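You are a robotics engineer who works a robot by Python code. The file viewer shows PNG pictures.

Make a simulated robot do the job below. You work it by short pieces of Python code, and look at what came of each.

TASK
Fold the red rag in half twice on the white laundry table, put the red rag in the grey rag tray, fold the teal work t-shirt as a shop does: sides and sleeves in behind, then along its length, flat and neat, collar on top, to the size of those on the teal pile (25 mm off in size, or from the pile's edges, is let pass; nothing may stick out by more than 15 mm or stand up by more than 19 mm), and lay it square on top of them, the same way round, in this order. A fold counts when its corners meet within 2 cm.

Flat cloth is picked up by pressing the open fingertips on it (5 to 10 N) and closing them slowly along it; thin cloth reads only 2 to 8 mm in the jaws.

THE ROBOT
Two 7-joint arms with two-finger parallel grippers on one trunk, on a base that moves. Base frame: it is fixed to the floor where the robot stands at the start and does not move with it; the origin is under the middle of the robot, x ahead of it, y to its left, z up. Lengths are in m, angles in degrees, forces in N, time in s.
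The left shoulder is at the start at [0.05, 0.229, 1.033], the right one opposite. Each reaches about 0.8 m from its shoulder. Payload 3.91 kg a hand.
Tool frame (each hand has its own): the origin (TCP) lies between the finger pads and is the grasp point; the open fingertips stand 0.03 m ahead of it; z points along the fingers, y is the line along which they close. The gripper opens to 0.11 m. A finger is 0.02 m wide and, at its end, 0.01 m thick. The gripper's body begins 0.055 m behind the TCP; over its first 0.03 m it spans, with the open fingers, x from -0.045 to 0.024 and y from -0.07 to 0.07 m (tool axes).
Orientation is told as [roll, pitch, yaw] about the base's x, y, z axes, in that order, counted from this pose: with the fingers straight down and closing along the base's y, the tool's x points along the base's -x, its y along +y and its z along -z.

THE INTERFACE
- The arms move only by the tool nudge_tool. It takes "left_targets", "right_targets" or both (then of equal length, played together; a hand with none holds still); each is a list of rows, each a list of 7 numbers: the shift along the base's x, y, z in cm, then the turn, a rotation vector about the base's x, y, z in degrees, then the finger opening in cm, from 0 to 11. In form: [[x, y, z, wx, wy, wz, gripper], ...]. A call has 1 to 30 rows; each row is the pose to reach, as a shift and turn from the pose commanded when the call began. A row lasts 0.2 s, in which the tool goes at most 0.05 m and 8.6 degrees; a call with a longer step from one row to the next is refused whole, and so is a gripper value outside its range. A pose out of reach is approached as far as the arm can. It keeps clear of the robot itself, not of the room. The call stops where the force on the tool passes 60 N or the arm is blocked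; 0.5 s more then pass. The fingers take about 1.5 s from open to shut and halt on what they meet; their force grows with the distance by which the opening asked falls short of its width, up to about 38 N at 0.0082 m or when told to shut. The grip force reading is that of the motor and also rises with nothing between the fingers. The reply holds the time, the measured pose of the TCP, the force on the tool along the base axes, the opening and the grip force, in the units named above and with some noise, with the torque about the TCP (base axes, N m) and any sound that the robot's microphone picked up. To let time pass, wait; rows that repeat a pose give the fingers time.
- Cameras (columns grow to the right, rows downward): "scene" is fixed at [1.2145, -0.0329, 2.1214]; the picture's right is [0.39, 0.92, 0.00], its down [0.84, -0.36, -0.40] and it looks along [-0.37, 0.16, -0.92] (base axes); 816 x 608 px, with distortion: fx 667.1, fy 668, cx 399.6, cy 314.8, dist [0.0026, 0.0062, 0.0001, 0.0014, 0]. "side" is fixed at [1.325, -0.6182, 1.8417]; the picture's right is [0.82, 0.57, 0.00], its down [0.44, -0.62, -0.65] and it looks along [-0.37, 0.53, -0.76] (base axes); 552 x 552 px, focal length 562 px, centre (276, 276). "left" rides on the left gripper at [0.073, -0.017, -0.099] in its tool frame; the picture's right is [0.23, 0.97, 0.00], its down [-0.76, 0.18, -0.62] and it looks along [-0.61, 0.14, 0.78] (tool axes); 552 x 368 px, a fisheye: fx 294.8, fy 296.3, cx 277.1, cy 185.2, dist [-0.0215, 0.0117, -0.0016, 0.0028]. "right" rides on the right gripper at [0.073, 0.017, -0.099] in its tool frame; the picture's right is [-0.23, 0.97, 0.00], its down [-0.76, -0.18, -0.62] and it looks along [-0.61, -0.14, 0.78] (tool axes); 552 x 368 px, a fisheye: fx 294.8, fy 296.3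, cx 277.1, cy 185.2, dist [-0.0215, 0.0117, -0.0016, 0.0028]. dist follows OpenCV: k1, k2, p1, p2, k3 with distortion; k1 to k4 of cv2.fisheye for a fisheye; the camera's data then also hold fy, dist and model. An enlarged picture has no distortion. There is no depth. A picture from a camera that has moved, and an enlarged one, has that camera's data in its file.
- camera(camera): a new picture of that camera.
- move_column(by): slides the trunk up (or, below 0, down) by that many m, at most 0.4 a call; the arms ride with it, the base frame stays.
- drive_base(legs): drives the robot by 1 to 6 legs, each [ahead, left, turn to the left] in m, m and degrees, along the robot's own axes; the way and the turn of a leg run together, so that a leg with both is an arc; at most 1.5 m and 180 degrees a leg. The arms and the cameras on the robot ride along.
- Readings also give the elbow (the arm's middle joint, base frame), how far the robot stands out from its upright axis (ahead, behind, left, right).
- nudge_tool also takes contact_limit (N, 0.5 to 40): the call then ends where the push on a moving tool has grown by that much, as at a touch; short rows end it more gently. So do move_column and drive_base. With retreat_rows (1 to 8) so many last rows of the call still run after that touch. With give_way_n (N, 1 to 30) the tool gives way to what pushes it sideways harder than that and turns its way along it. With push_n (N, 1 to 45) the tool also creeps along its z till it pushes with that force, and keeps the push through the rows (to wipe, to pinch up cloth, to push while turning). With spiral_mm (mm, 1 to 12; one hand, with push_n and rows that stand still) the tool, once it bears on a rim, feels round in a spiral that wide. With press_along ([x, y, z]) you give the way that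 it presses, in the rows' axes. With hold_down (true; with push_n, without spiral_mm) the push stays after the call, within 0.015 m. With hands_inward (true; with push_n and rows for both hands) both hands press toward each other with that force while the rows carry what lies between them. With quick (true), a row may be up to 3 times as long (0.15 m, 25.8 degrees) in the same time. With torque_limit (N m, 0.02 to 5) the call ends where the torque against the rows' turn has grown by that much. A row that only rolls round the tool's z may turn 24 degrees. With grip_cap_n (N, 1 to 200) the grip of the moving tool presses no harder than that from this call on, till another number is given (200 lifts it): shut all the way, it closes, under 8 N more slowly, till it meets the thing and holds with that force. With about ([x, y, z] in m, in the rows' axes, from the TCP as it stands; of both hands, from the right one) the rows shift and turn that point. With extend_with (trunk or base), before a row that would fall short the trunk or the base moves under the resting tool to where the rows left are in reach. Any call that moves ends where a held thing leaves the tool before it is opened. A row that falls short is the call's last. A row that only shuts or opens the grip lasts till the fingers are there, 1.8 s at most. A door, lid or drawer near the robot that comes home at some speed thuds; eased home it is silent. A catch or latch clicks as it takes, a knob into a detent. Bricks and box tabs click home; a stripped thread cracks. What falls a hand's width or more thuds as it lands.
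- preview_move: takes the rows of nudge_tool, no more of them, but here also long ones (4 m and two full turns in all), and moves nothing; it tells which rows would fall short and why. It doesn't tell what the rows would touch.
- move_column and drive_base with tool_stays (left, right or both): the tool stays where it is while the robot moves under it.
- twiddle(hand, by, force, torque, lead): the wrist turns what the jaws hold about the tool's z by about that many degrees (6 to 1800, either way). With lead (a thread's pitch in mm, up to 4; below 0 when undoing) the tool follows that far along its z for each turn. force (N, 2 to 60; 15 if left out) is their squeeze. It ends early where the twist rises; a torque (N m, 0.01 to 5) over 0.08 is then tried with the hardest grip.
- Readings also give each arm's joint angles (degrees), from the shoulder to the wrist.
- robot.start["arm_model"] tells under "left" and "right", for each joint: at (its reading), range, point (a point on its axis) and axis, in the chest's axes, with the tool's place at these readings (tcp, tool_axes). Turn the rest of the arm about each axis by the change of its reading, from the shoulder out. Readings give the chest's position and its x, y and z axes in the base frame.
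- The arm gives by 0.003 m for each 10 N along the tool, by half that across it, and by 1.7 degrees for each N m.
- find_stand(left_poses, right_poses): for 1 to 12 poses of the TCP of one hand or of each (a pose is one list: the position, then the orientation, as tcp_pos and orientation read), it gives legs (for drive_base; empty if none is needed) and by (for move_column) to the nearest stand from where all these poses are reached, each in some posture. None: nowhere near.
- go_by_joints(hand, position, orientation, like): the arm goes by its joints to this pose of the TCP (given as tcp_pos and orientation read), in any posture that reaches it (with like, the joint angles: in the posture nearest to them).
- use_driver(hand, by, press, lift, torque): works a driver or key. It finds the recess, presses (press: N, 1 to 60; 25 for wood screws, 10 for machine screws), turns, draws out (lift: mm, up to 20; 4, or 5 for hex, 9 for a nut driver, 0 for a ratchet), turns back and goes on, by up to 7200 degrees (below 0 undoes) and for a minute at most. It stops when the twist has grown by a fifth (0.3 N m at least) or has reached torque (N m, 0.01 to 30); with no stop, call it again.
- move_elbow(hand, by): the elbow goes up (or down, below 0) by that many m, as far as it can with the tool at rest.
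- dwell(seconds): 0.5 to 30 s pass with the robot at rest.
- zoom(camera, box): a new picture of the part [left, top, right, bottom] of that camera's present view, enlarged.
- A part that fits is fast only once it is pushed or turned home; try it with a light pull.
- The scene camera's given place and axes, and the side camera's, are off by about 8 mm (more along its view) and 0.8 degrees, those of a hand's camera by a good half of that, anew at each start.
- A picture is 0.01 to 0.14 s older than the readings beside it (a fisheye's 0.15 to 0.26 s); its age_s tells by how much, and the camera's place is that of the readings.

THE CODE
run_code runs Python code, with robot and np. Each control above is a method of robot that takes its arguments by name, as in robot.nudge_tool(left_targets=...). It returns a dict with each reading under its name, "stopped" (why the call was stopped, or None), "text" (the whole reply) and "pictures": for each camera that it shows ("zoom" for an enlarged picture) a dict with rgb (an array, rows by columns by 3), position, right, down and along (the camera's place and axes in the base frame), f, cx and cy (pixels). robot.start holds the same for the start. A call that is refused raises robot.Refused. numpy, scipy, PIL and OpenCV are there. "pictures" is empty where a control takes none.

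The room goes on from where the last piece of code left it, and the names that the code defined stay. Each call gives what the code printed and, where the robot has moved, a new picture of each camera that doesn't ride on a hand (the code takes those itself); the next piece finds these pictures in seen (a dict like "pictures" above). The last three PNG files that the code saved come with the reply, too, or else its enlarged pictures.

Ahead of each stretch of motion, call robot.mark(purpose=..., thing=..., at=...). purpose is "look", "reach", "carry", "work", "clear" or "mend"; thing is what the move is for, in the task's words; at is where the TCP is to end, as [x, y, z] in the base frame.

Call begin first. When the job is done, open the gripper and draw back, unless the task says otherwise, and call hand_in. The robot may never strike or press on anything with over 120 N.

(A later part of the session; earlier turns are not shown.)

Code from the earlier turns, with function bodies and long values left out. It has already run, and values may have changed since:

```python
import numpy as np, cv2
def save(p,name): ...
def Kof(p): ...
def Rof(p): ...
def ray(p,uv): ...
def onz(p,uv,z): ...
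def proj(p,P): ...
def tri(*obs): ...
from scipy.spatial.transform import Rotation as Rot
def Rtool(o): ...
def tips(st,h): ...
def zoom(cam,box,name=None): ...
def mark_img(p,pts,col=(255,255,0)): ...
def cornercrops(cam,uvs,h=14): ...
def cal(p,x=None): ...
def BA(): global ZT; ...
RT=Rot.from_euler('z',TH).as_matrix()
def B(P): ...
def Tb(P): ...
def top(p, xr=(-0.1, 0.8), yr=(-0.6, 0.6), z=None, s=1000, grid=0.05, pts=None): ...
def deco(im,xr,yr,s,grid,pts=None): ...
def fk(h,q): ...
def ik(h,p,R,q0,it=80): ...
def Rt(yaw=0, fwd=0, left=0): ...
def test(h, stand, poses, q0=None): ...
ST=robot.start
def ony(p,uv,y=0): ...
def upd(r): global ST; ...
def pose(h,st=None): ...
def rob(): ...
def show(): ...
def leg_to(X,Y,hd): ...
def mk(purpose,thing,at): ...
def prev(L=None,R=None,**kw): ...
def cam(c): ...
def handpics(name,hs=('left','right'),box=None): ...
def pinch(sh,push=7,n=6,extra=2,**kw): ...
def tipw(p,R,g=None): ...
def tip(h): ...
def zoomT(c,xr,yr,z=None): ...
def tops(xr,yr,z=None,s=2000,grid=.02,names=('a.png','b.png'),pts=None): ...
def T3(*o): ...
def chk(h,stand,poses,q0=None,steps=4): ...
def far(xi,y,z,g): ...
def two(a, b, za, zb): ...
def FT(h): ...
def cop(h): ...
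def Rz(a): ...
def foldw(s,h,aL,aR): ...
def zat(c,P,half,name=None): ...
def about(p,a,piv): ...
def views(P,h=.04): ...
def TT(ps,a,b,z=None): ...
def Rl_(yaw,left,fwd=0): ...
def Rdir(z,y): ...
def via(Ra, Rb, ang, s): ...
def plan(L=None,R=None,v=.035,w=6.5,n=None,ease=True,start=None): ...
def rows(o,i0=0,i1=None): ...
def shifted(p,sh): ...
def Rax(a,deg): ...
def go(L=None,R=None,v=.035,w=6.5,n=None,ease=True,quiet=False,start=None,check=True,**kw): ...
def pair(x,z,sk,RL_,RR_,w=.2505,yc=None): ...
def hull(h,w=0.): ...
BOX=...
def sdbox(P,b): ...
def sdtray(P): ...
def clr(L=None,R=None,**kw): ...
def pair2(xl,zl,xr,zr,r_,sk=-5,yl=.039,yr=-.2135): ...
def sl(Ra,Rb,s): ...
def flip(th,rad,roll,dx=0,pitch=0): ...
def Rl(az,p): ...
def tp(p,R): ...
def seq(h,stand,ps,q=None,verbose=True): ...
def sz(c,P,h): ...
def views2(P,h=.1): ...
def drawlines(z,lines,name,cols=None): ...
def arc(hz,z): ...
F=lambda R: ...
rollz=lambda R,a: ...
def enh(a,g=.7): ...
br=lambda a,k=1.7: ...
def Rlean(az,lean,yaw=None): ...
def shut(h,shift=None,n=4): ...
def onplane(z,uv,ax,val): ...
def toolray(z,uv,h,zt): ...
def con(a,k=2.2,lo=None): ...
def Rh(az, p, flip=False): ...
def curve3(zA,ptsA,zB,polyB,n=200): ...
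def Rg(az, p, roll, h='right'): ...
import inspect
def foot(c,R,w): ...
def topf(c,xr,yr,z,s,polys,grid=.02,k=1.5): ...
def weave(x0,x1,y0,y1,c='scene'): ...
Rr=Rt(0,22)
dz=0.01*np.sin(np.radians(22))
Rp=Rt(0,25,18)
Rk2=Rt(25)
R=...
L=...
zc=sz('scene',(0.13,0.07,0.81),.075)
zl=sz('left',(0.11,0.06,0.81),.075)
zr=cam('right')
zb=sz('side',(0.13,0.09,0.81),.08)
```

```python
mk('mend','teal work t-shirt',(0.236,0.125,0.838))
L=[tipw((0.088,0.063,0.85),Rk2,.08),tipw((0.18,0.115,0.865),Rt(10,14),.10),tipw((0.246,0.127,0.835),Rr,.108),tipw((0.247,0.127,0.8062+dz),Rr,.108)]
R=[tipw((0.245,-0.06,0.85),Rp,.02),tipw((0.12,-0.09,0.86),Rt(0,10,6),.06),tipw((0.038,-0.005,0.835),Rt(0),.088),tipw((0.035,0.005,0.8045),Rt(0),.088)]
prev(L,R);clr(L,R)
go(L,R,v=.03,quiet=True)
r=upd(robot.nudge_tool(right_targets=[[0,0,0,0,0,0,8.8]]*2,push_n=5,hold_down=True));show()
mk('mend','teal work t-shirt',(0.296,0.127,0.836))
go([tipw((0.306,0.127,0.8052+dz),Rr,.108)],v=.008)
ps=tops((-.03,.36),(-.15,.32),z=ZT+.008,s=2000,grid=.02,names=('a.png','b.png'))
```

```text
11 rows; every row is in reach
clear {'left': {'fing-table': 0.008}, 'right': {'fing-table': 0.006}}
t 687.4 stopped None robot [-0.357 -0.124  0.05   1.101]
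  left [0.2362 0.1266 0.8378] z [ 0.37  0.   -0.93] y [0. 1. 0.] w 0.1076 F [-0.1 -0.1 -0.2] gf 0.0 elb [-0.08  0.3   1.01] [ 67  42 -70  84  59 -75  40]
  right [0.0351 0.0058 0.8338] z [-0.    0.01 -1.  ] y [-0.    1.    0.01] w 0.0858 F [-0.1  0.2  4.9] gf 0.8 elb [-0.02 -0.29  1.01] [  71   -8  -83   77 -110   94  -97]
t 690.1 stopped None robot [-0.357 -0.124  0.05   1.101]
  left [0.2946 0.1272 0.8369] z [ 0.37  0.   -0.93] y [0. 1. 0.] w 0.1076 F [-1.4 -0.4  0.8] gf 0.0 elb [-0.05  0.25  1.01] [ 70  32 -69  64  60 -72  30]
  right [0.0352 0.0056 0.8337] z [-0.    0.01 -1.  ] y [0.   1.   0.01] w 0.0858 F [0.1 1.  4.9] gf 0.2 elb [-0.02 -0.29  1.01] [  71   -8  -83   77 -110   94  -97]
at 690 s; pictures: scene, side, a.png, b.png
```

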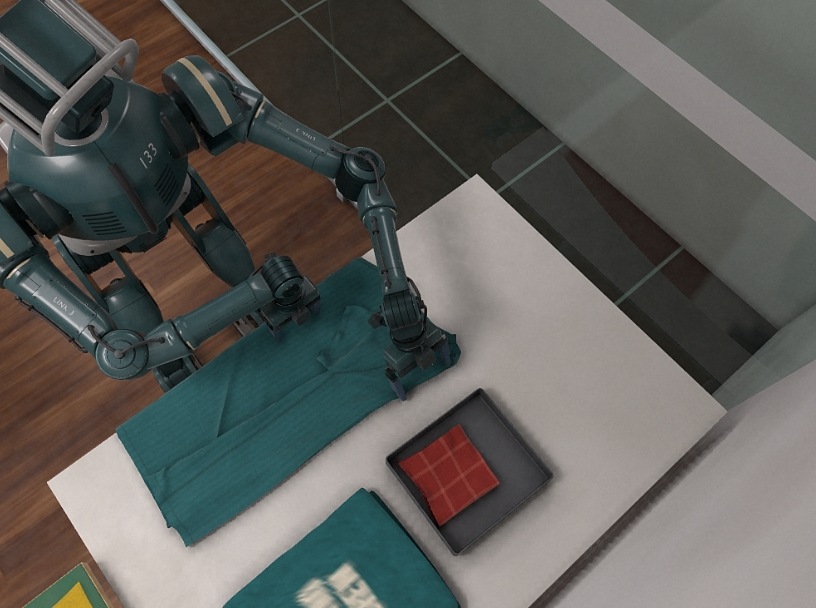

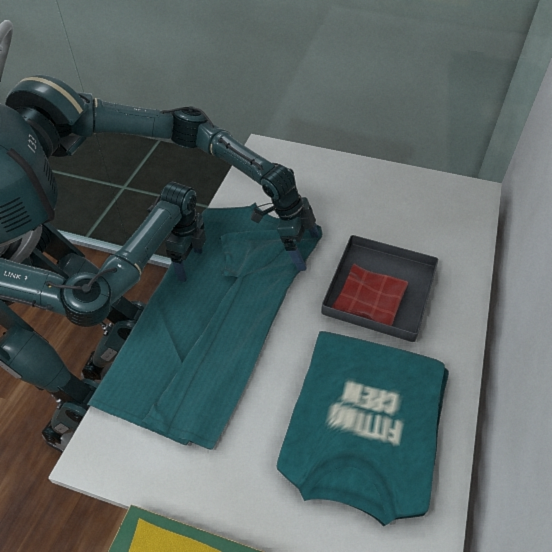

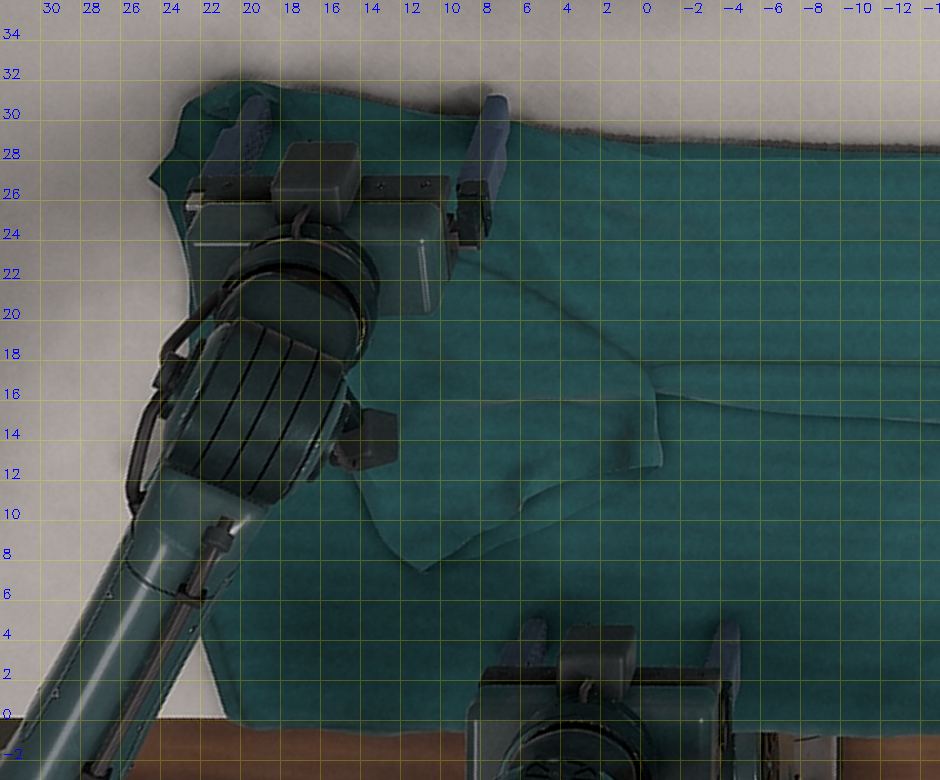

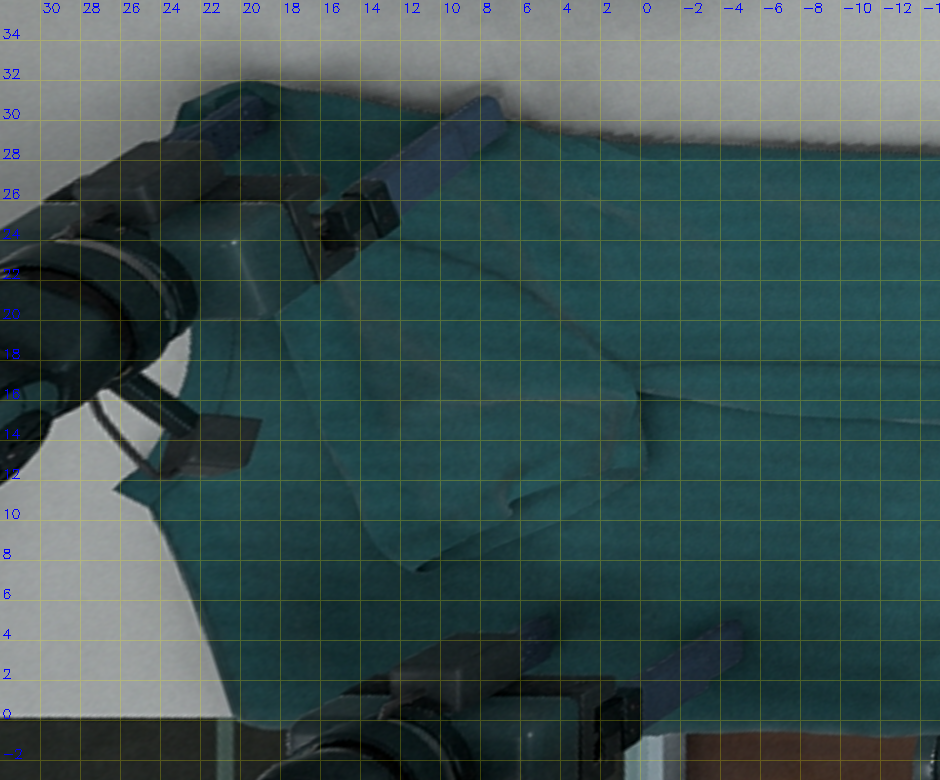

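```python
r=upd(robot.nudge_tool(left_targets=[[0,0,0,0,0,0,10.8]]*4,push_n=8,press_along=[0,0,-1]));show()
def Rf(h,az,p,phi,camdown=True):
    # phi: flap angle, 0 hanging, 90 pointing to the robot, 180 up, 270 laid
    R=Rh(az,p,not camdown);return rollz(R,phi if h=='right' else -phi)
for cd in (True,False):
    st=(-.45,-.14,0,1.0);print('camdown',cd)
    q,_=seq('right',st,[((0,-.40,.88),Rt(0,30)),((-.06,-.43,.78),sl(Rt(0,30),Rf('right',62,0,0,cd),.6)),((-.012,-.375,.715),Rf('right',62,0,0,cd)),((-.08,-.375,.80),Rf('right',70,5,90,cd)),((.01,-.375,.90),Rf('right',80,20,180,cd)),((.11,-.38,.82),Rf('right',80,40,270,cd))])
    q,_=seq('left',st,[((0,.12,.88),Rt(0,30)),((-.06,.14,.75),sl(Rt(0,30),Rf('left',-65,0,0,cd),.6)),((-.015,.08,.64),Rf('left',-65,0,0,cd)),((-.16,.08,.80),Rf('left',-75,5,90,cd)),((.03,.08,1.0),Rf('left',-85,20,180,cd)),((.25,.07,.825),Rf('left',-85,40,270,cd))])
```

```text
t 691.7 stopped None robot [-0.357 -0.124  0.05   1.101]
  left [0.2948 0.127  0.8348] z [ 0.38  0.01 -0.93] y [0.   1.   0.01] w 0.1076 F [-1.5 -0.5  7. ] gf 0.0 elb [-0.05  0.25  1.01] [ 70  32 -70  64  59 -72  30]
  right [0.035  0.0056 0.8337] z [ 0.    0.01 -1.  ] y [0.   1.   0.01] w 0.0858 F [-0.6 -0.2  5.7] gf 1.1 elb [-0.02 -0.29  1.01] [  71   -8  -84   77 -110   94  -97]
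camdown True
   [ 0.   -0.4   0.88] err 0.0001 marg 15 [  80.   67.  -64.  129. -108.   91. -121.] elb [-0.26 -0.65  0.99]
   [-0.06 -0.43  0.78] err 0.0001 marg 15 [  16.  106.  -57.  129. -125.  -18. -155.] elb [-0.41 -0.67  1.07]
   [-0.012 -0.375  0.715] err 0.0 marg 3 [  34.   71.  -76.   93. -161.  -50. -143.] elb [-0.33 -0.66  0.91]
   [-0.08  -0.375  0.8  ] err 0.0134 marg 3 [ 103.   86. -144.  111. -161.  -50.  -49.] elb [-0.37 -0.68  0.99]
   [ 0.01  -0.375  0.9  ] err 0.0531 marg 3 [ 121.   65. -144.   92. -161.  -61.   65.] elb [-0.27 -0.64  1.06]
   [ 0.11 -0.38  0.82] err 0.0635 marg 3 [ 109.   43. -144.   66. -161.  -63.  157.] elb [-0.17 -0.57  1.06]
   [0.   0.12 0.88] err 0.0002 marg 15 [ 75.  65. -58. 129.  71. -93.  58.] elb [-0.26  0.36  0.97]
   [-0.06  0.14  0.75] err 0.0001 marg 18 [ 34.  98. -76. 126.  41.  15.  33.] elb [-0.41  0.4   1.02]
   [-0.015  0.08   0.64 ] err 0.0 marg 57 [ 33.  60. -81.  77.  17.  58.  33.] elb [-0.3   0.35  0.86]
   [-0.16  0.08  0.8 ] err 0.0001 marg 21 [ 45.  98. -90. 123.   9.  51. 131.] elb [-0.42  0.4   1.02]
   [0.03 0.08 1.  ] err 0.1601 marg 3 [-22. 144. -10. 125.  87.  52. 169.] elb [-0.29  0.27  1.22]
   [0.25  0.07  0.825] err 0.1286 marg 3 [-63. 144.  44.  60. 161. -53. 169.] elb [-0.16  0.26  1.1 ]
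camdown False
   [ 0.   -0.4   0.88] err 0.0001 marg 15 [  80.   67.  -64.  129. -108.   91. -121.] elb [-0.26 -0.65  0.99]
   [-0.06 -0.43  0.78] err 0.0 marg 36 [  52.   90.  -69.  108.  -37.   54. -129.] elb [-0.38 -0.68  0.99]
   [-0.012 -0.375  0.715] err 0.0001 marg 29 [  33.   71.  -75.   93.   19.   50. -143.] elb [-0.33 -0.66  0.9 ]
   [-0.08  -0.375  0.8  ] err 0.0001 marg 31 [ 47.  90. -83. 113.  10.  48. -41.] elb [-0.38 -0.68  0.99]
   [ 0.01  -0.375  0.9  ] err 0.0003 marg 46 [ 70.  77. -71.  98. -28.  61. 102.] elb [-0.31 -0.67  0.98]
   [ 0.11 -0.38  0.82] err 0.0069 marg 3 [ 115.   46. -144.   72.   -1.   58.  169.] elb [-0.19 -0.58  1.08]
   [0.   0.12 0.88] err 0.0002 marg 15 [ 75.  65. -58. 129.  71. -93.  58.] elb [-0.26  0.36  0.97]
   [-0.06  0.14  0.75] err 0.0 marg 24 [ 40.  86. -61. 106. 140. -54.  50.] elb [-0.37  0.4   0.98]
   [-0.015  0.08   0.64 ] err 0.0002 marg 3 [  5.  50. -34.  77. 161. -58.  56.] elb [-0.36  0.32  0.79]
   [-0.16  0.08  0.8 ] err 0.0003 marg 3 [-59.  69.  28. 123. 161. -53. 158.] elb [-0.48  0.38  0.93]
   [0.03 0.08 1.  ] err 0.3577 marg 3 [ 106.   41. -129.   39.  161. -112.  169.] elb [-0.16  0.28  1.05]
   [0.25  0.07  0.825] err 0.0305 marg 5 [  88.   17. -107.    7.  157.  -85.   -6.] elb [-0.1   0.16  0.98]
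at 692 s; pictures: scene, side
```

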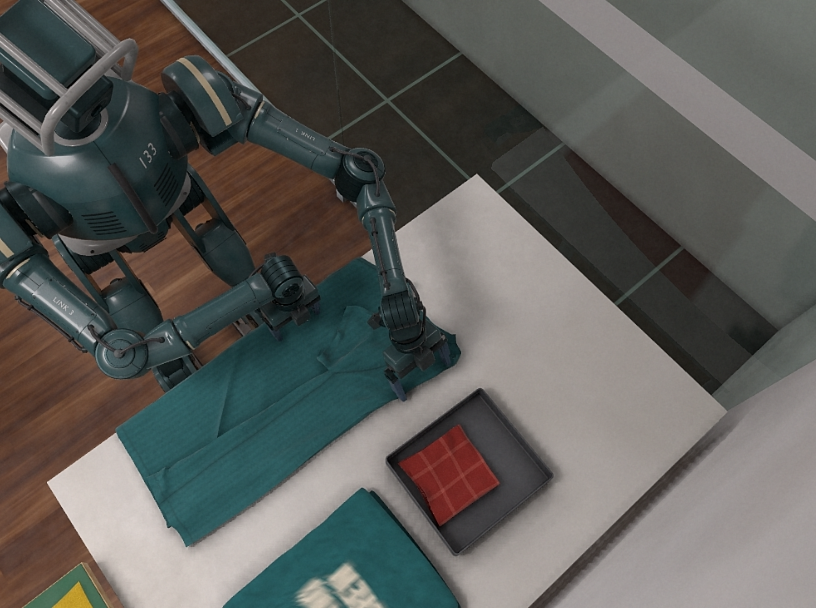

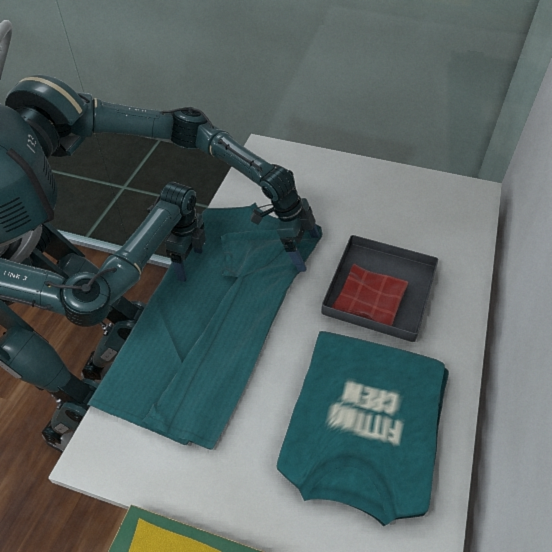

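```python
def chain(h,items,q,verbose=True):
    for st,p,R in items:
        e,m,q,el=chk(h,st,[tp(p,R)],q0=q,steps=6)
        if verbose: print('  ',np.round(p,3),'err',round(e,4),'marg',round(m),q.round(),'elb',el[0].round(2))
    return q
s1=(-.45,-.14,0,1.0);s2=(-.45,-.14,0,1.15);s3=(-.36,-.14,0,1.15)
for cd,q0 in ((False,[33,60,-81,77,17,58,-147]),(True,[5,50,-34,77,161,-58,-124])):
    print('left camdown',cd)
    chain('left',[(s1,(-.015,.08,.64),Rf('left',-65,0,0,cd)),(s1,(-.16,.08,.80),Rf('left',-75,5,90,cd)),(s2,(-.1,.08,.95),Rf('left',-80,12,135,cd)),(s2,(.03,.08,1.0),Rf('left',-85,20,180,cd)),(s3,(.15,.075,.92),Rf('left',-85,30,225,cd)),(s3,(.25,.07,.825),Rf('left',-85,38,265,cd))],np.array(q0,float))
for cd,q0 in ((False,[33,71,-75,93,19,50,-143]),):
    print('right camdown',cd)
    chain('right',[(s1,(-.012,-.375,.715),Rf('right',62,0,0,cd)),(s1,(-.08,-.375,.80),Rf('right',70,5,90,cd)),(s2,(-.05,-.375,.87),Rf('right',75,12,135,cd)),(s2,(.01,-.375,.90),Rf('right',80,20,180,cd)),(s3,(.06,-.378,.87),Rf('right',80,28,215,cd)),(s3,(.11,-.38,.82),Rf('right',80,34,240,cd))],np.array(q0,float))
```

```text
left camdown False
   [-0.015  0.08   0.64 ] err 0.0 marg 25 [  33.   60.  -81.   77.   17.   58. -147.] elb [-0.3   0.35  0.86]
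   [-0.16  0.08  0.8 ] err 0.0003 marg 21 [ 45.  98. -90. 123.   9.  51. -49.] elb [-0.42  0.4   1.02]
   [-0.1   0.08  0.95] err 0.0 marg 30 [ 47.  89. -78. 114.  -7.  51.  19.] elb [-0.38  0.4   1.14]
   [0.03 0.08 1.  ] err 0.0 marg 50 [ 68.  68. -75.  89. -28.  65.  94.] elb [-0.28  0.37  1.11]
   [0.15  0.075 0.92 ] err 0.0 marg 36 [ 73.  60. -87.  80. -34.  61. 136.] elb [-0.15  0.35  1.1 ]
   [0.25  0.07  0.825] err 0.0001 marg 11 [ 73.  31. -99.  32. -27.  72. 161.] elb [-0.05  0.23  1.07]
left camdown True
   [-0.015  0.08   0.64 ] err 0.0 marg 3 [   6.   50.  -34.   77.  161.  -58. -124.] elb [-0.36  0.32  0.79]
   [-0.16  0.08  0.8 ] err 0.0002 marg 3 [-59.  69.  28. 123. 161. -53. -22.] elb [-0.48  0.38  0.93]
   [-0.1   0.08  0.95] err 0.0002 marg 3 [-23.  81.  -1. 114. 161. -53.  30.] elb [-0.4  0.4  1.1]
   [0.03 0.08 1.  ] err 0.0001 marg 4 [ 83.  69. -94.  89. 160. -62.  88.] elb [-0.27  0.37  1.13]
   [0.15  0.075 0.92 ] err 0.0 marg 4 [  89.   59. -111.   80.  160.  -58.  127.] elb [-0.13  0.35  1.14]
   [0.25  0.07  0.825] err 0.0001 marg 4 [  76.   30. -107.   32.  160.  -71.  159.] elb [-0.04  0.23  1.08]
right camdown False
   [-0.012 -0.375  0.715] err 0.0 marg 29 [  33.   71.  -75.   93.   19.   50. -143.] elb [-0.33 -0.66  0.9 ]
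   [-0.08  -0.375  0.8  ] err 0.0002 marg 31 [ 47.  90. -83. 113.  10.  48. -41.] elb [-0.38 -0.68  0.99]
   [-0.05  -0.375  0.87 ] err 0.0 marg 47 [ 49.  77. -88.  97.  -1.  51.   9.] elb [-0.33 -0.67  1.09]
   [ 0.01  -0.375  0.9  ] err 0.0 marg 52 [ 69.  71. -95.  89. -15.  55.  73.] elb [-0.29 -0.65  1.1 ]
   [ 0.06  -0.378  0.87 ] err 0.0 marg 43 [  74.   76. -104.   98.  -22.   48.  111.] elb [-0.22 -0.66  1.12]
   [ 0.11 -0.38  0.82] err 0.0 marg 37 [  76.   64. -110.   84.  -22.   47.  135.] elb [-0.16 -0.64  1.11]
at 692 s; pictures: none, as the robot has not moved
```

```python
s1=tuple(rob());cd=False
qL=chain('left',[(s1,(-.015,.085,.64),Rf('left',-65,0,0,cd))],np.array([33,60,-81,77,17,58,-147.]))
chain('left',[(s1,(-.10,.085,.70),Rf('left',-70,0,45,cd)),(s1,(-.14,.085,.81),Rf('left',-75,5,90,cd)),(s1,(-.08,.085,.94),Rf('left',-80,12,135,cd)),(s1,(.03,.085,.99),Rf('left',-85,20,180,cd)),(s1,(.15,.08,.91),Rf('left',-85,30,225,cd)),(s1,(.25,.075,.825),Rf('left',-80,38,255,cd))],qL)
qR=chain('right',[(s1,(-.012,-.375,.715),Rf('right',62,0,0,cd))],np.array([33,71,-75,93,19,50,-143.]))
chain('right',[(s1,(-.08,-.375,.80),Rf('right',70,5,90,cd)),(s1,(-.05,-.375,.87),Rf('right',75,12,135,cd)),(s1,(.01,-.375,.90),Rf('right',80,20,180,cd)),(s1,(.06,-.378,.87),Rf('right',80,28,215,cd)),(s1,(.11,-.38,.82),Rf('right',80,36,255,cd))],qR);
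```

```text
   [-0.015  0.085  0.64 ] err 0.0 marg 12 [  16.   52.  -78.   66.   16.   66. -160.] elb [-0.24  0.34  0.9 ]
   [-0.1    0.085  0.7  ] err 0.0 marg 44 [  23.   68.  -97.   89.   24.   64. -128.] elb [-0.26  0.38  0.97]
   [-0.14   0.085  0.81 ] err 0.0 marg 26 [  33.   90. -101.  118.   15.   53.  -75.] elb [-0.3   0.42  1.09]
   [-0.08   0.085  0.94 ] err 0.0001 marg 14 [ 38. 105. -73. 130.   0.  49.  11.] elb [-0.34  0.41  1.15]
   [0.03  0.085 0.99 ] err 0.0001 marg 31 [ 41.  83. -44. 113. -29.  59. 101.] elb [-0.26  0.41  1.07]
   [0.15 0.08 0.91] err 0.0 marg 21 [ 57.  58. -57.  85. -50.  69. 151.] elb [-0.15  0.36  1.01]
   [0.25  0.075 0.825] err 0.0001 marg 5 [ 75.  41. -91.  53. -38.  63. 167.] elb [-0.07  0.29  1.04]
   [-0.012 -0.375  0.715] err 0.0 marg 12 [  16.   67.  -75.   83.   21.   62. -160.] elb [-0.26 -0.63  0.97]
   [-0.08  -0.375  0.8  ] err 0.0001 marg 37 [ 34.  88. -96. 107.  18.  58. -69.] elb [-0.29 -0.66  1.07]
   [-0.05  -0.375  0.87 ] err 0.0 marg 28 [ 40.  97. -84. 116.   3.  52.   2.] elb [-0.32 -0.66  1.12]
   [ 0.01  -0.375  0.9  ] err 0.0 marg 34 [ 44.  90. -68. 110. -17.  54.  76.] elb [-0.29 -0.66  1.09]
   [ 0.06  -0.378  0.87 ] err 0.0 marg 43 [ 50.  80. -68. 101. -33.  55. 124.] elb [-0.25 -0.66  1.06]
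   [ 0.11 -0.38  0.82] err 0.0001 marg 6 [ 65.  70. -85.  90. -40.  54. 166.] elb [-0.19 -0.64  1.05]
at 692 s; pictures: none, as the robot has not moved
```

```python
BOX['slab']=((0,0.745),(-0.556,0.56),(0.74,ZT));BOX['legR']=((0,.07),(-.556,-.49),(0,.78));BOX['legL']=((0,.07),(.49,.56),(0,.78));TAB=BOX.pop('table')
def jpath(h,qa,qb,st=None,w=.04,n=11):
    st=tuple(rob()) if st is None else st;o=np.array([st[0],st[1],st[3]]);Rs=Rot.from_euler('z',st[2],degrees=True).as_matrix()
    for s in np.linspace(0,1,n):
        P,R,pts,_=fk(h,np.array(qa)*(1-s)+np.array(qb)*s);P=Rs@P+o;R=Rs@R
        W=np.vstack(hull(h,w))@R.T+P
        print(round(s,1),(P+R[:,2]*.03).round(3),R[:,2].round(2),'slab',round(sdbox(W,BOX['slab']).min(),3),'maxX',W[:,0].max().round(3))
qa=chain('left',[(s1,(.27,.14,.87),Rt(-10,20)),(s1,(.02,.22,.90),Rt(-60,20))],np.array(ST['left_joint angles'],float))
qb=chain('left',[(s1,(-.11,.20,.67),Rf('left',-58,0,10,False))],qL)
jpath('left',qa,qb)
qa=chain('left',[(s1,(.27,.14,.87),Rt(-10,20)),(s1,(-.02,.22,.89),Rt(-50,10)),(s1,(-.11,.22,.78),Rt(-90,15))],np.array(ST['left_joint angles'],float))
jpath('left',qa,qb)
```

```text
[0.27 0.14 0.87] err 0.0002 marg 34 [ 74.  40. -68.  77.  64. -81.  24.] elb [-0.06  0.29  1.04]
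   [0.02 0.22 0.9 ] err 0.0001 marg 10 [ 68.  89. -67. 134.  77. -77. -14.] elb [-0.28  0.41  1.1 ]
   [-0.11  0.2   0.67] err 0.0 marg 12 [   2.   67.  -78.   71.   27.   80. -160.] elb [-0.3   0.38  0.96]
0.0 [0.02 0.22 0.9 ] [ 0.34  0.   -0.94] slab 0.092 maxX 0.069
0.1 [0.067 0.211 0.873] [ 0.45 -0.11 -0.89] slab 0.061 maxX 0.1
0.2 [0.105 0.209 0.846] [ 0.55 -0.2  -0.81] slab 0.029 maxX 0.13
0.3 [0.131 0.21  0.817] [ 0.64 -0.27 -0.72] slab -0.003 maxX 0.156
0.4 [0.143 0.213 0.787] [ 0.71 -0.34 -0.62] slab -0.027 maxX 0.164
0.5 [0.14  0.214 0.757] [ 0.75 -0.41 -0.52] slab -0.028 maxX 0.155
0.6 [0.12  0.213 0.729] [ 0.77 -0.49 -0.42] slab -0.029 maxX 0.127
0.7 [0.083 0.21  0.703] [ 0.75 -0.58 -0.32] slab -0.026 maxX 0.096
0.8 [0.031 0.205 0.683] [ 0.7  -0.68 -0.22] slab -0.019 maxX 0.051
0.9 [-0.034  0.201  0.671] [ 0.62 -0.77 -0.11] slab 0.047 maxX -0.01
1.0 [-0.11  0.2   0.67] [ 0.53 -0.85 -0.  ] slab 0.106 maxX -0.083
   [0.27 0.14 0.87] err 0.0002 marg 34 [ 74.  40. -68.  77.  64. -81.  24.] elb [-0.06  0.29  1.04]
   [-0.02  0.22  0.89] err 0.0001 marg 10 [ 67.  90. -66. 134.  84. -84.  -5.] elb [-0.29  0.42  1.1 ]
   [-0.11  0.22  0.78] err 0.0257 marg 3 [ 58. 103. -94. 141.  56. -53. -41.] elb [-0.35  0.41  1.13]
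0.0 [-0.098  0.236  0.77 ] [ 0.22 -0.03 -0.98] slab 0.069 maxX -0.048
0.1 [-0.06   0.233  0.75 ] [ 0.33 -0.12 -0.94] slab 0.03 maxX -0.018
0.2 [-0.028  0.229  0.732] [ 0.42 -0.22 -0.88] slab -0.0 maxX 0.002
0.3 [-0.004  0.224  0.716] [ 0.51 -0.31 -0.8 ] slab -0.011 maxX 0.02
0.4 [0.011 0.219 0.702] [ 0.57 -0.41 -0.71] slab -0.01 maxX 0.03
0.5 [0.016 0.213 0.69 ] [ 0.61 -0.51 -0.61] slab -0.016 maxX 0.027
0.6 [0.01  0.207 0.681] [ 0.63 -0.6  -0.5 ] slab -0.016 maxX 0.022
0.7 [-0.006  0.202  0.673] [ 0.63 -0.68 -0.38] slab -0.001 maxX 0.012
0.8 [-0.032  0.199  0.669] [ 0.61 -0.75 -0.26] slab 0.028 maxX -0.009
0.9 [-0.067  0.198  0.668] [ 0.57 -0.81 -0.13] slab 0.071 maxX -0.041
1.0 [-0.11  0.2   0.67] [ 0.53 -0.85 -0.  ] slab 0.106 maxX -0.083
at 692 s; pictures: none, as the robot has not moved
```

```python
qa=chain('left',[(s1,(.27,.135,.88),Rt(0,25))],np.array(ST['left_joint angles'],float))
qb=chain('left',[(s1,(-.11,.20,.67),Rf('left',-58,0,10,False)),(s1,(-.085,.17,.80),Rf('left',-60,5,15,False)),(s1,(-.06,.15,.90),Rf('left',-62,10,20,False))],qL)
jpath('left',qa,qb)
Ra_=Rf('right',58,0,5,False)
Rm=sl(Rt(0,0),Ra_,.5);print(Rm[:,2].round(2),Rm[:,1].round(2))
chain('right',[(s1,(.035,-.01,.86),Rt(0,3)),(s1,(0.0,-.25,.88),sl(Rt(0),Ra_,.3)),(s1,(-.07,-.41,.84),sl(Rt(0),Ra_,.65)),(s1,(-.085,-.44,.74),Ra_)],np.array(ST['right_joint angles'],float));
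```

```text
[0.27  0.135 0.88 ] err 0.0003 marg 36 [ 73.  42. -67.  82.  61. -79.  37.] elb [-0.07  0.3   1.04]
   [-0.11  0.2   0.67] err 0.0 marg 12 [   2.   67.  -78.   71.   27.   80. -160.] elb [-0.3   0.38  0.96]
   [-0.085  0.17   0.8  ] err 0.0 marg 19 [   8.   92.  -77.  107.   30.   62. -153.] elb [-0.3   0.42  1.09]
   [-0.06  0.15  0.9 ] err 0.0 marg 20 [  12.  110.  -67.  124.   30.   52. -136.] elb [-0.32  0.4   1.19]
0.0 [0.27  0.135 0.88 ] [ 0.42  0.   -0.91] slab 0.078 maxX 0.279
0.1 [0.273 0.162 0.851] [ 0.53 -0.04 -0.84] slab 0.044 maxX 0.289
0.2 [0.266 0.186 0.83 ] [ 0.63 -0.09 -0.77] slab 0.017 maxX 0.287
0.3 [0.25  0.204 0.817] [ 0.71 -0.14 -0.69] slab -0.002 maxX 0.272
0.4 [0.225 0.216 0.811] [ 0.77 -0.21 -0.61] slab -0.012 maxX 0.245
0.5 [0.192 0.219 0.812] [ 0.79 -0.3  -0.53] slab -0.013 maxX 0.211
0.6 [0.152 0.215 0.818] [ 0.79 -0.41 -0.45] slab -0.009 maxX 0.167
0.7 [0.105 0.204 0.829] [ 0.76 -0.53 -0.39] slab -0.009 maxX 0.113
0.8 [0.053 0.188 0.847] [ 0.69 -0.65 -0.32] slab 0.012 maxX 0.068
0.9 [-0.003  0.169  0.87 ] [ 0.59 -0.77 -0.25] slab 0.043 maxX 0.02
1.0 [-0.06  0.15  0.9 ] [ 0.46 -0.87 -0.17] slab 0.079 maxX -0.032
[-0.08  0.78 -0.62] [0.8  0.42 0.43]
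   [ 0.035 -0.01   0.86 ] err 0.0001 marg 16 [  78.   -5.  -81.   85. -106.   99.  -92.] elb [-0.01 -0.31  1.04]
   [ 0.   -0.25  0.88] err 0.0001 marg 24 [ 50.  52. -49. 120. -83.  87. -91.] elb [-0.14 -0.59  0.98]
   [-0.07 -0.41  0.84] err 0.0002 marg 23 [   8.   99.  -50.  110.  -12.   58. -149.] elb [-0.3  -0.66  1.13]
   [-0.085 -0.44   0.74 ] err 0.0002 marg 9 [  -2.   79.  -68.   88.   28.   72. -163.] elb [-0.3  -0.65  1.02]
at 692 s; pictures: none, as the robot has not moved
```

```python
mk('reach','teal work t-shirt',(-0.09,-0.45,0.80))
Ra_=Rf('right',52,8,12,False)
L=[tipw((0.30,0.127,0.845),Rr,.10),tipw((0.27,0.135,0.90),Rt(-5,25),.08),tipw((0.235,0.14,0.935),Rt(-15,28),.06),tipw((0.20,0.145,0.955),Rt(-25,32),.045)]
R=[tipw((.035,-.005,.85),Rt(0,3),.08),tipw((0.0,-.24,.885),sl(Rt(0),Ra_,.3),.06),tipw((-.07,-.41,.85),sl(Rt(0),Ra_,.7),.045),tipw((-.085,-.43,.78),Ra_,.04)]
prev(L,R);clr(L,R)
go(L,R,v=.04)
qa=np.array(ST['left_joint angles'],float)
PB=(-.075,.17,.93);RB=Rf('left',-60,12,20,False)
qb=chain('left',[(s1,(-.11,.20,.67),Rf('left',-58,0,10,False)),(s1,(-.085,.17,.80),Rf('left',-60,5,15,False)),(s1,PB,RB)],qL)
jpath('left',qa,qb)
save(br(cam('right')['rgb']),'a.png')
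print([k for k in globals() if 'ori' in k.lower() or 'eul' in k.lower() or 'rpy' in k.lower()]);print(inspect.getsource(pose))
```

```text
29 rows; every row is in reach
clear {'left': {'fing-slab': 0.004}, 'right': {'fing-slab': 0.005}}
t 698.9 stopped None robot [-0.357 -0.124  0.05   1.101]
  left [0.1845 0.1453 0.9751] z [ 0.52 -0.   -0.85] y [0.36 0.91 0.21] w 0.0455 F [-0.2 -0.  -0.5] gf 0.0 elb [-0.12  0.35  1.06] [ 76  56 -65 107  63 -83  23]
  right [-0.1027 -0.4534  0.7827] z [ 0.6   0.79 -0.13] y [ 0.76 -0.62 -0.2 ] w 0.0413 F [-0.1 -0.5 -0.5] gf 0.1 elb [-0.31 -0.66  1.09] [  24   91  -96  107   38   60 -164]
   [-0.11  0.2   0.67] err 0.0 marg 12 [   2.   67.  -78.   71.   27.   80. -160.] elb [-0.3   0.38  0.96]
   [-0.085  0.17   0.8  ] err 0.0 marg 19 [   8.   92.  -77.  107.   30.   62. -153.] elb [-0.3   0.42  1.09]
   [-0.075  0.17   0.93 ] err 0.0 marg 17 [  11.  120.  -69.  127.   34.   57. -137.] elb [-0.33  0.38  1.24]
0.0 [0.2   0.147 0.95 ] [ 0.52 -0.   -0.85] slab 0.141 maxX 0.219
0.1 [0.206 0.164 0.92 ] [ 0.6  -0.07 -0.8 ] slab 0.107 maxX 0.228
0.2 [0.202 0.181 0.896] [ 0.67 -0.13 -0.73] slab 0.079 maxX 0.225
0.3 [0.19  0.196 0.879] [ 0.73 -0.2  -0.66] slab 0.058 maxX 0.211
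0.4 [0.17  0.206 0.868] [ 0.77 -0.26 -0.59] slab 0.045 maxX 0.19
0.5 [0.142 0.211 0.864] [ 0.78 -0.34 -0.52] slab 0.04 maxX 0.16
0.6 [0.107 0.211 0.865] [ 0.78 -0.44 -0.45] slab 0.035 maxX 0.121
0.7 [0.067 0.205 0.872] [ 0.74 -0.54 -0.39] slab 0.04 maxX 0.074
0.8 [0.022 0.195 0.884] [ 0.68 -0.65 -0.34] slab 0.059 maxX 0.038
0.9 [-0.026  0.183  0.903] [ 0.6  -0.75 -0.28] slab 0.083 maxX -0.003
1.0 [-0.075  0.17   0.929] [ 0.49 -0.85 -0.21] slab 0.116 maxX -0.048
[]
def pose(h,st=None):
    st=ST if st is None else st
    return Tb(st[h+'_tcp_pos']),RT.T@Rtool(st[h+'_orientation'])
at 699 s; pictures: scene, side, a.png
```

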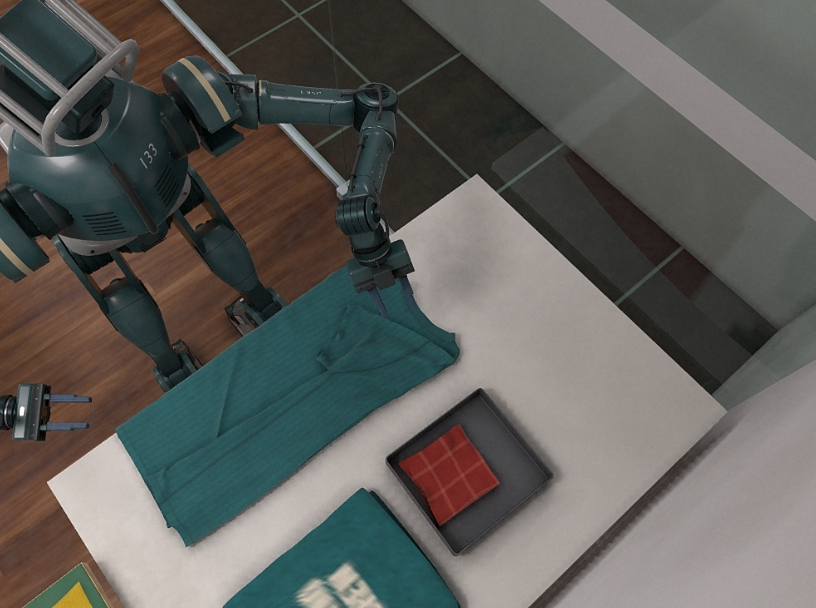

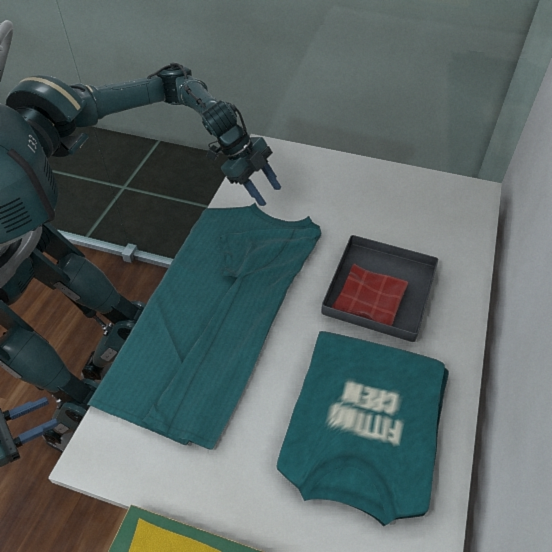

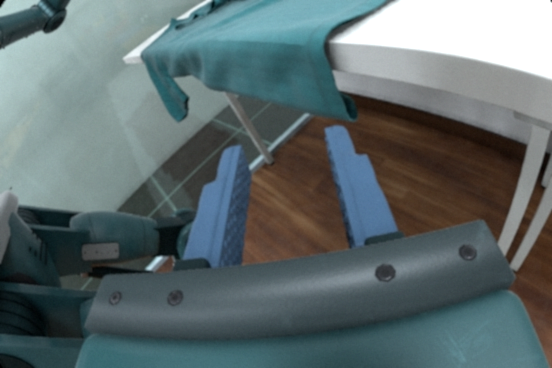

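```python
R00=Rtool([0,0,0])
def ori(R):
    o=Rot.from_matrix(RT@R@R00.T).as_euler('xyz',degrees=True);assert np.allclose(Rtool(o),RT@R,atol=1e-6);return [float(v) for v in o]
PB=(-.078,.17,.935)
mk('reach','teal work t-shirt',(-0.11,0.225,0.69))
r=upd(robot.go_by_joints(hand='left',position=[float(v) for v in B(tp(PB,RB)[0])],orientation=ori(RB),like=[float(v) for v in qb]));show()
zl0=cam('left')
L=[tipw((-.09,.18,.81),Rf('left',-58,8,15,False),.045),tipw((-.10,.195,.70),Rf('left',-55,5,12,False),.045)]
prev(L);clr(L)
go(L,v=.035)
zl1=cam('left');zr1=cam('right')
save(np.vstack([br(zl0['rgb']),br(zl1['rgb'])]),'a.png')
zl2=sz('left',(-0.01,0.06,0.70),.11);save(br(zl2['rgb']),'b.png')
zr2=sz('right',(0,-0.36,0.74),.07);zr3=sz('right',(0,0.06,0.70),.14);save(np.hstack([br(zr2['rgb'][:368]),br(zr3['rgb'][:368])]),'c.png')
```

```text
t 702.7 stopped None robot [-0.357 -0.124  0.05   1.1  ]
  left [-0.0927  0.1957  0.941 ] z [ 0.49 -0.84 -0.21] y [-0.78 -0.54  0.33] w 0.0455 F [-0.5  0.1 -0.7] gf 0.1 elb [-0.34  0.38  1.24] [  15  121  -71  128   32   57 -136]
  right [-0.1027 -0.4535  0.7827] z [ 0.6   0.79 -0.13] y [ 0.76 -0.62 -0.2 ] w 0.0413 F [-0.6 -0.2 -0.3] gf 0.1 elb [-0.31 -0.66  1.09] [  24   92  -96  107   38   60 -164]
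8 rows; every row is in reach
clear {'left': {}}
t 704.6 stopped None robot [-0.357 -0.124  0.05   1.1  ]
  left [-0.1174  0.2194  0.7025] z [ 0.56 -0.82 -0.08] y [-0.8  -0.57  0.21] w 0.0455 F [-0.5  0.1 -0.6] gf 0.0 elb [-0.29  0.4   1.01] [   8   77  -85   86   33   71 -162]
  right [-0.1027 -0.4535  0.7828] z [ 0.6   0.79 -0.13] y [ 0.76 -0.62 -0.2 ] w 0.0413 F [-0.4 -0.3 -0.5] gf 0.0 elb [-0.31 -0.66  1.09] [  24   92  -96  107   38   60 -164]
at 705 s; pictures: scene, side, a.png, b.png, c.png
```

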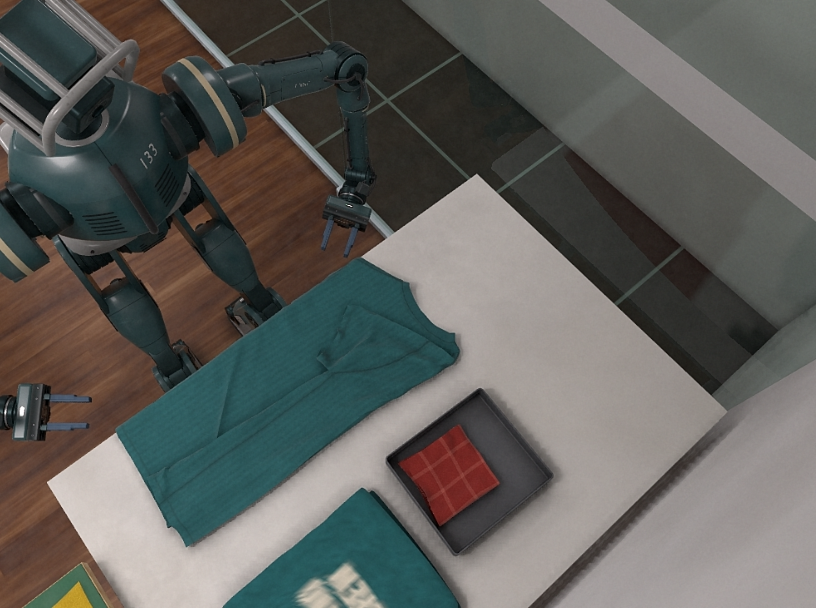

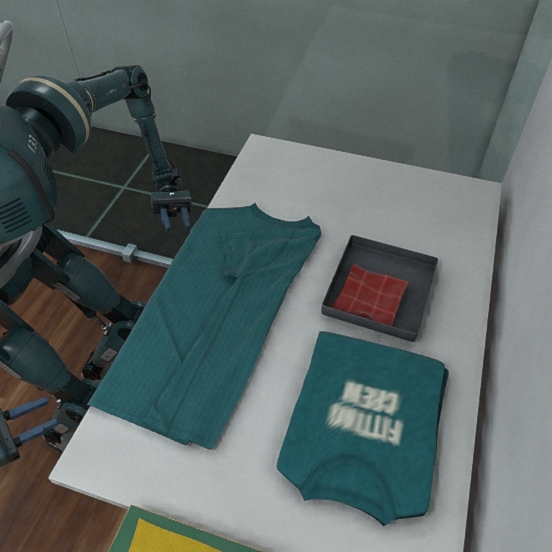

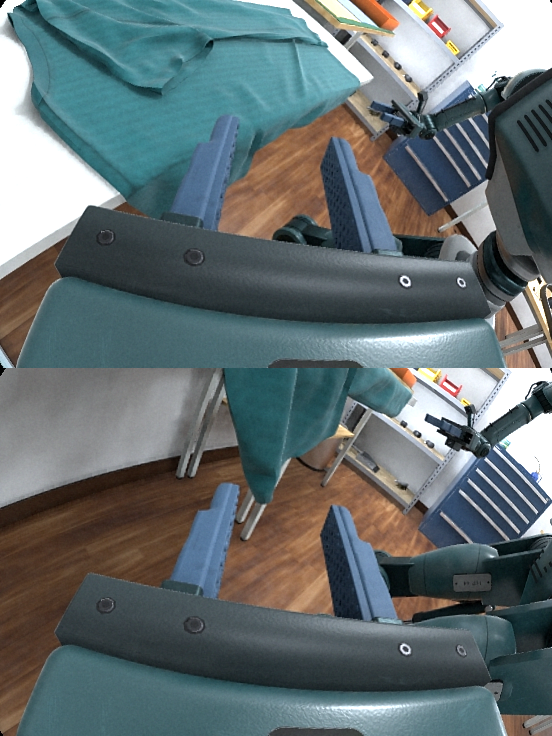

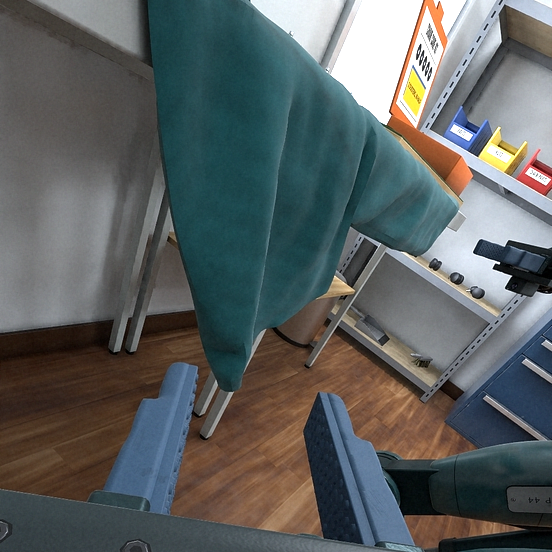

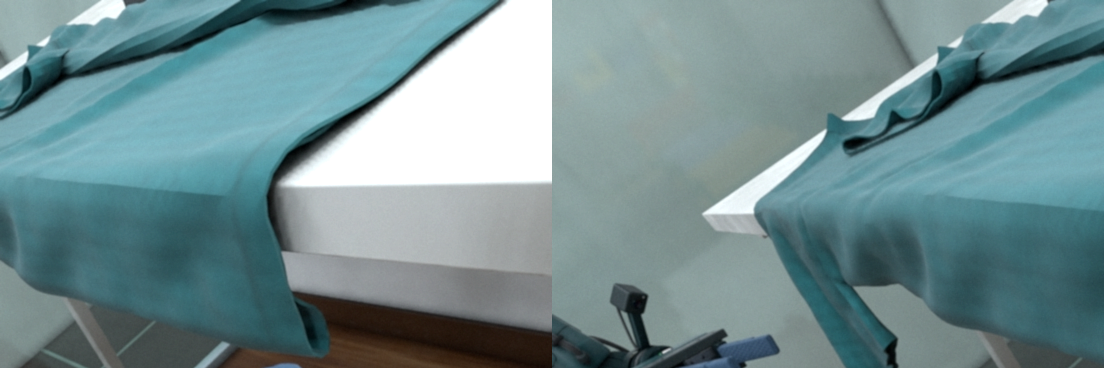

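```python
zr2=sz('right',(0,-0.395,0.745),.04);zr3=sz('right',(0,0.07,0.67),.08)
zl3=sz('left',(0,-0.38,0.74),.08);zl4=sz('left',(-0.005,0.10,0.65),.05)
print(zr2['rgb'].shape,zr3['rgb'].shape,zl3['rgb'].shape,zl4['rgb'].shape)
save(np.hstack([br(zr2['rgb'],1.4),br(zl3['rgb'],1.4)[:zr2['rgb'].shape[0]]]) if zl3['rgb'].shape[0]>=zr2['rgb'].shape[0] else br(zr2['rgb']),'a.png')
save(br(zr3['rgb'],1.5),'b.png');save(br(zl4['rgb'],1.8),'c.png')
```

```text
(552, 552, 3) (552, 552, 3) (552, 552, 3) (552, 552, 3)
at 705 s; pictures: a.png, b.png, c.png
```

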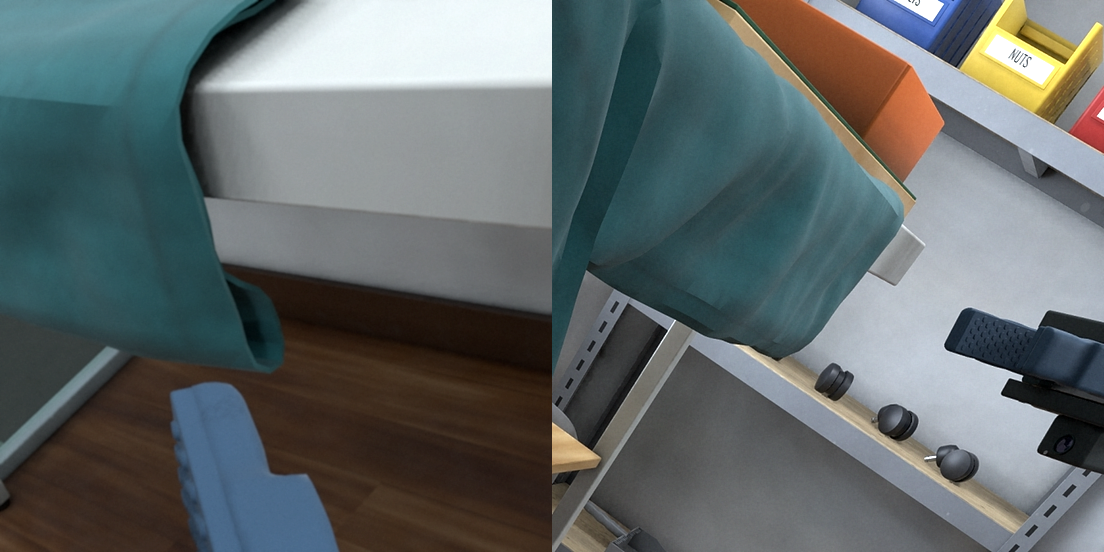

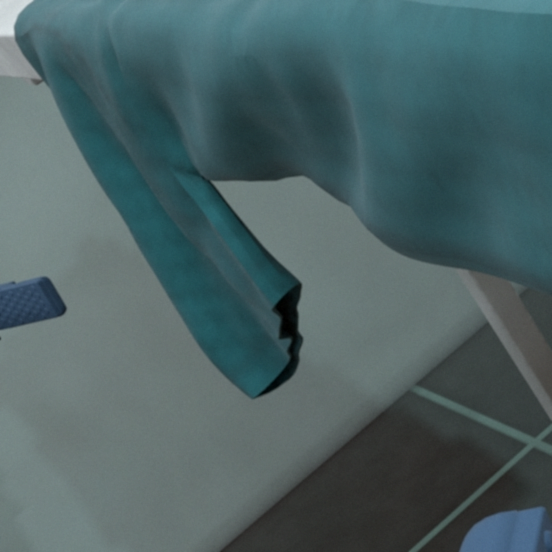

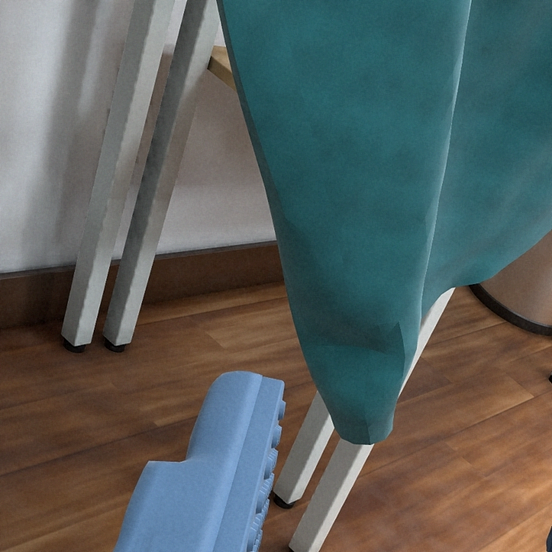

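```python
print('cuff tip',T3((zr3,(255,398)),(zl4,(368,444))))
print('cuff low',T3((zr3,(300,285)),(zl2,(327,292))))
print('armpit',T3((zr3,(208,180)),(zl2,(352,222))))
print('hem bottom',T3((zr2,(265,371)),(zl3,(232,357))))
for X in(-.015,-.005,.005):
    print(X,onplane(zr2,(265,371),0,X).round(3),onplane(zr2,(208,200),0,X).round(3),onplane(zr2,(183,100),0,X).round(3),'slab',onplane(zr2,(400,85),0,X).round(3),onplane(zr2,(400,215),0,X).round(3))
for Y in(-.395,-.403): print(Y,[onplane(zr2,u,1,Y).round(3) for u in((252,355),(268,372),(284,340),(262,292),(225,275))])
c=curve3(zr3,[(60,115),(120,220),(170,300),(215,365)],zl2,[(148,0),(155,80),(168,190),(185,265),(200,335),(222,388)])
ps=tops((-.05,.36),(-.45,.30),z=ZT+.006,s=1300,grid=.05,names=('a.png','b.png'))
weave(0.01,.12,-.38,-.05);weave(0.18,.27,-.38,-.05);weave(0.0,.09,-.1,.2)
```

```text
cuff tip (array([-0.0468,  0.1041,  0.6333]), array([0.0027, 0.0027]))
cuff low (array([-0.0245, -0.0236,  0.6983]), array([0.0091, 0.0091]))
armpit (array([-0.0216, -0.0119,  0.7498]), array([0.0035, 0.0035]))
hem bottom (array([-0.0057, -0.398 ,  0.7233]), array([0.0044, 0.0044]))
-0.015 [-0.015 -0.412  0.74 ] [-0.015 -0.411  0.784] [-0.015 -0.412  0.804] slab [-0.015 -0.456  0.806] [-0.015 -0.453  0.784]
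-0.005 [-0.005 -0.4    0.729] [-0.005 -0.399  0.776] [-0.005 -0.401  0.798] slab [-0.005 -0.449  0.8  ] [-0.005 -0.445  0.776]
0.005 [ 0.005 -0.389  0.718] [ 0.005 -0.388  0.769] [ 0.005 -0.389  0.792] slab [ 0.005 -0.441  0.794] [ 0.005 -0.437  0.769]
-0.395 [array([-0.003, -0.395,  0.731]), array([ 0.001, -0.395,  0.723]), array([ 0.009, -0.395,  0.727]), array([ 0.006, -0.395,  0.743]), array([-0.003, -0.395,  0.755])]
-0.403 [array([-0.01 , -0.403,  0.738]), array([-0.007, -0.403,  0.731]), array([ 0.001, -0.403,  0.734]), array([-0.001, -0.403,  0.75 ]), array([-0.01 , -0.403,  0.761])]
(60, 115) [155.  77.] [-0.016   0.1989  0.77  ] 0.0001
(120, 220) [182. 251.] [-0.0293  0.1773  0.7212] 0.0002
(170, 300) [199. 333.] [-0.0389  0.1552  0.6825] 0.0001
(215, 365) [217. 375.] [-0.0459  0.1295  0.6515] 0.0001
period 0.0126 dX/dY deg 0.35 peak 23563
period 0.0121 dX/dY deg 2.03 peak 23035
period 0.0128 dX/dY deg 5.71 peak 20259
at 705 s; pictures: a.png, b.png
```

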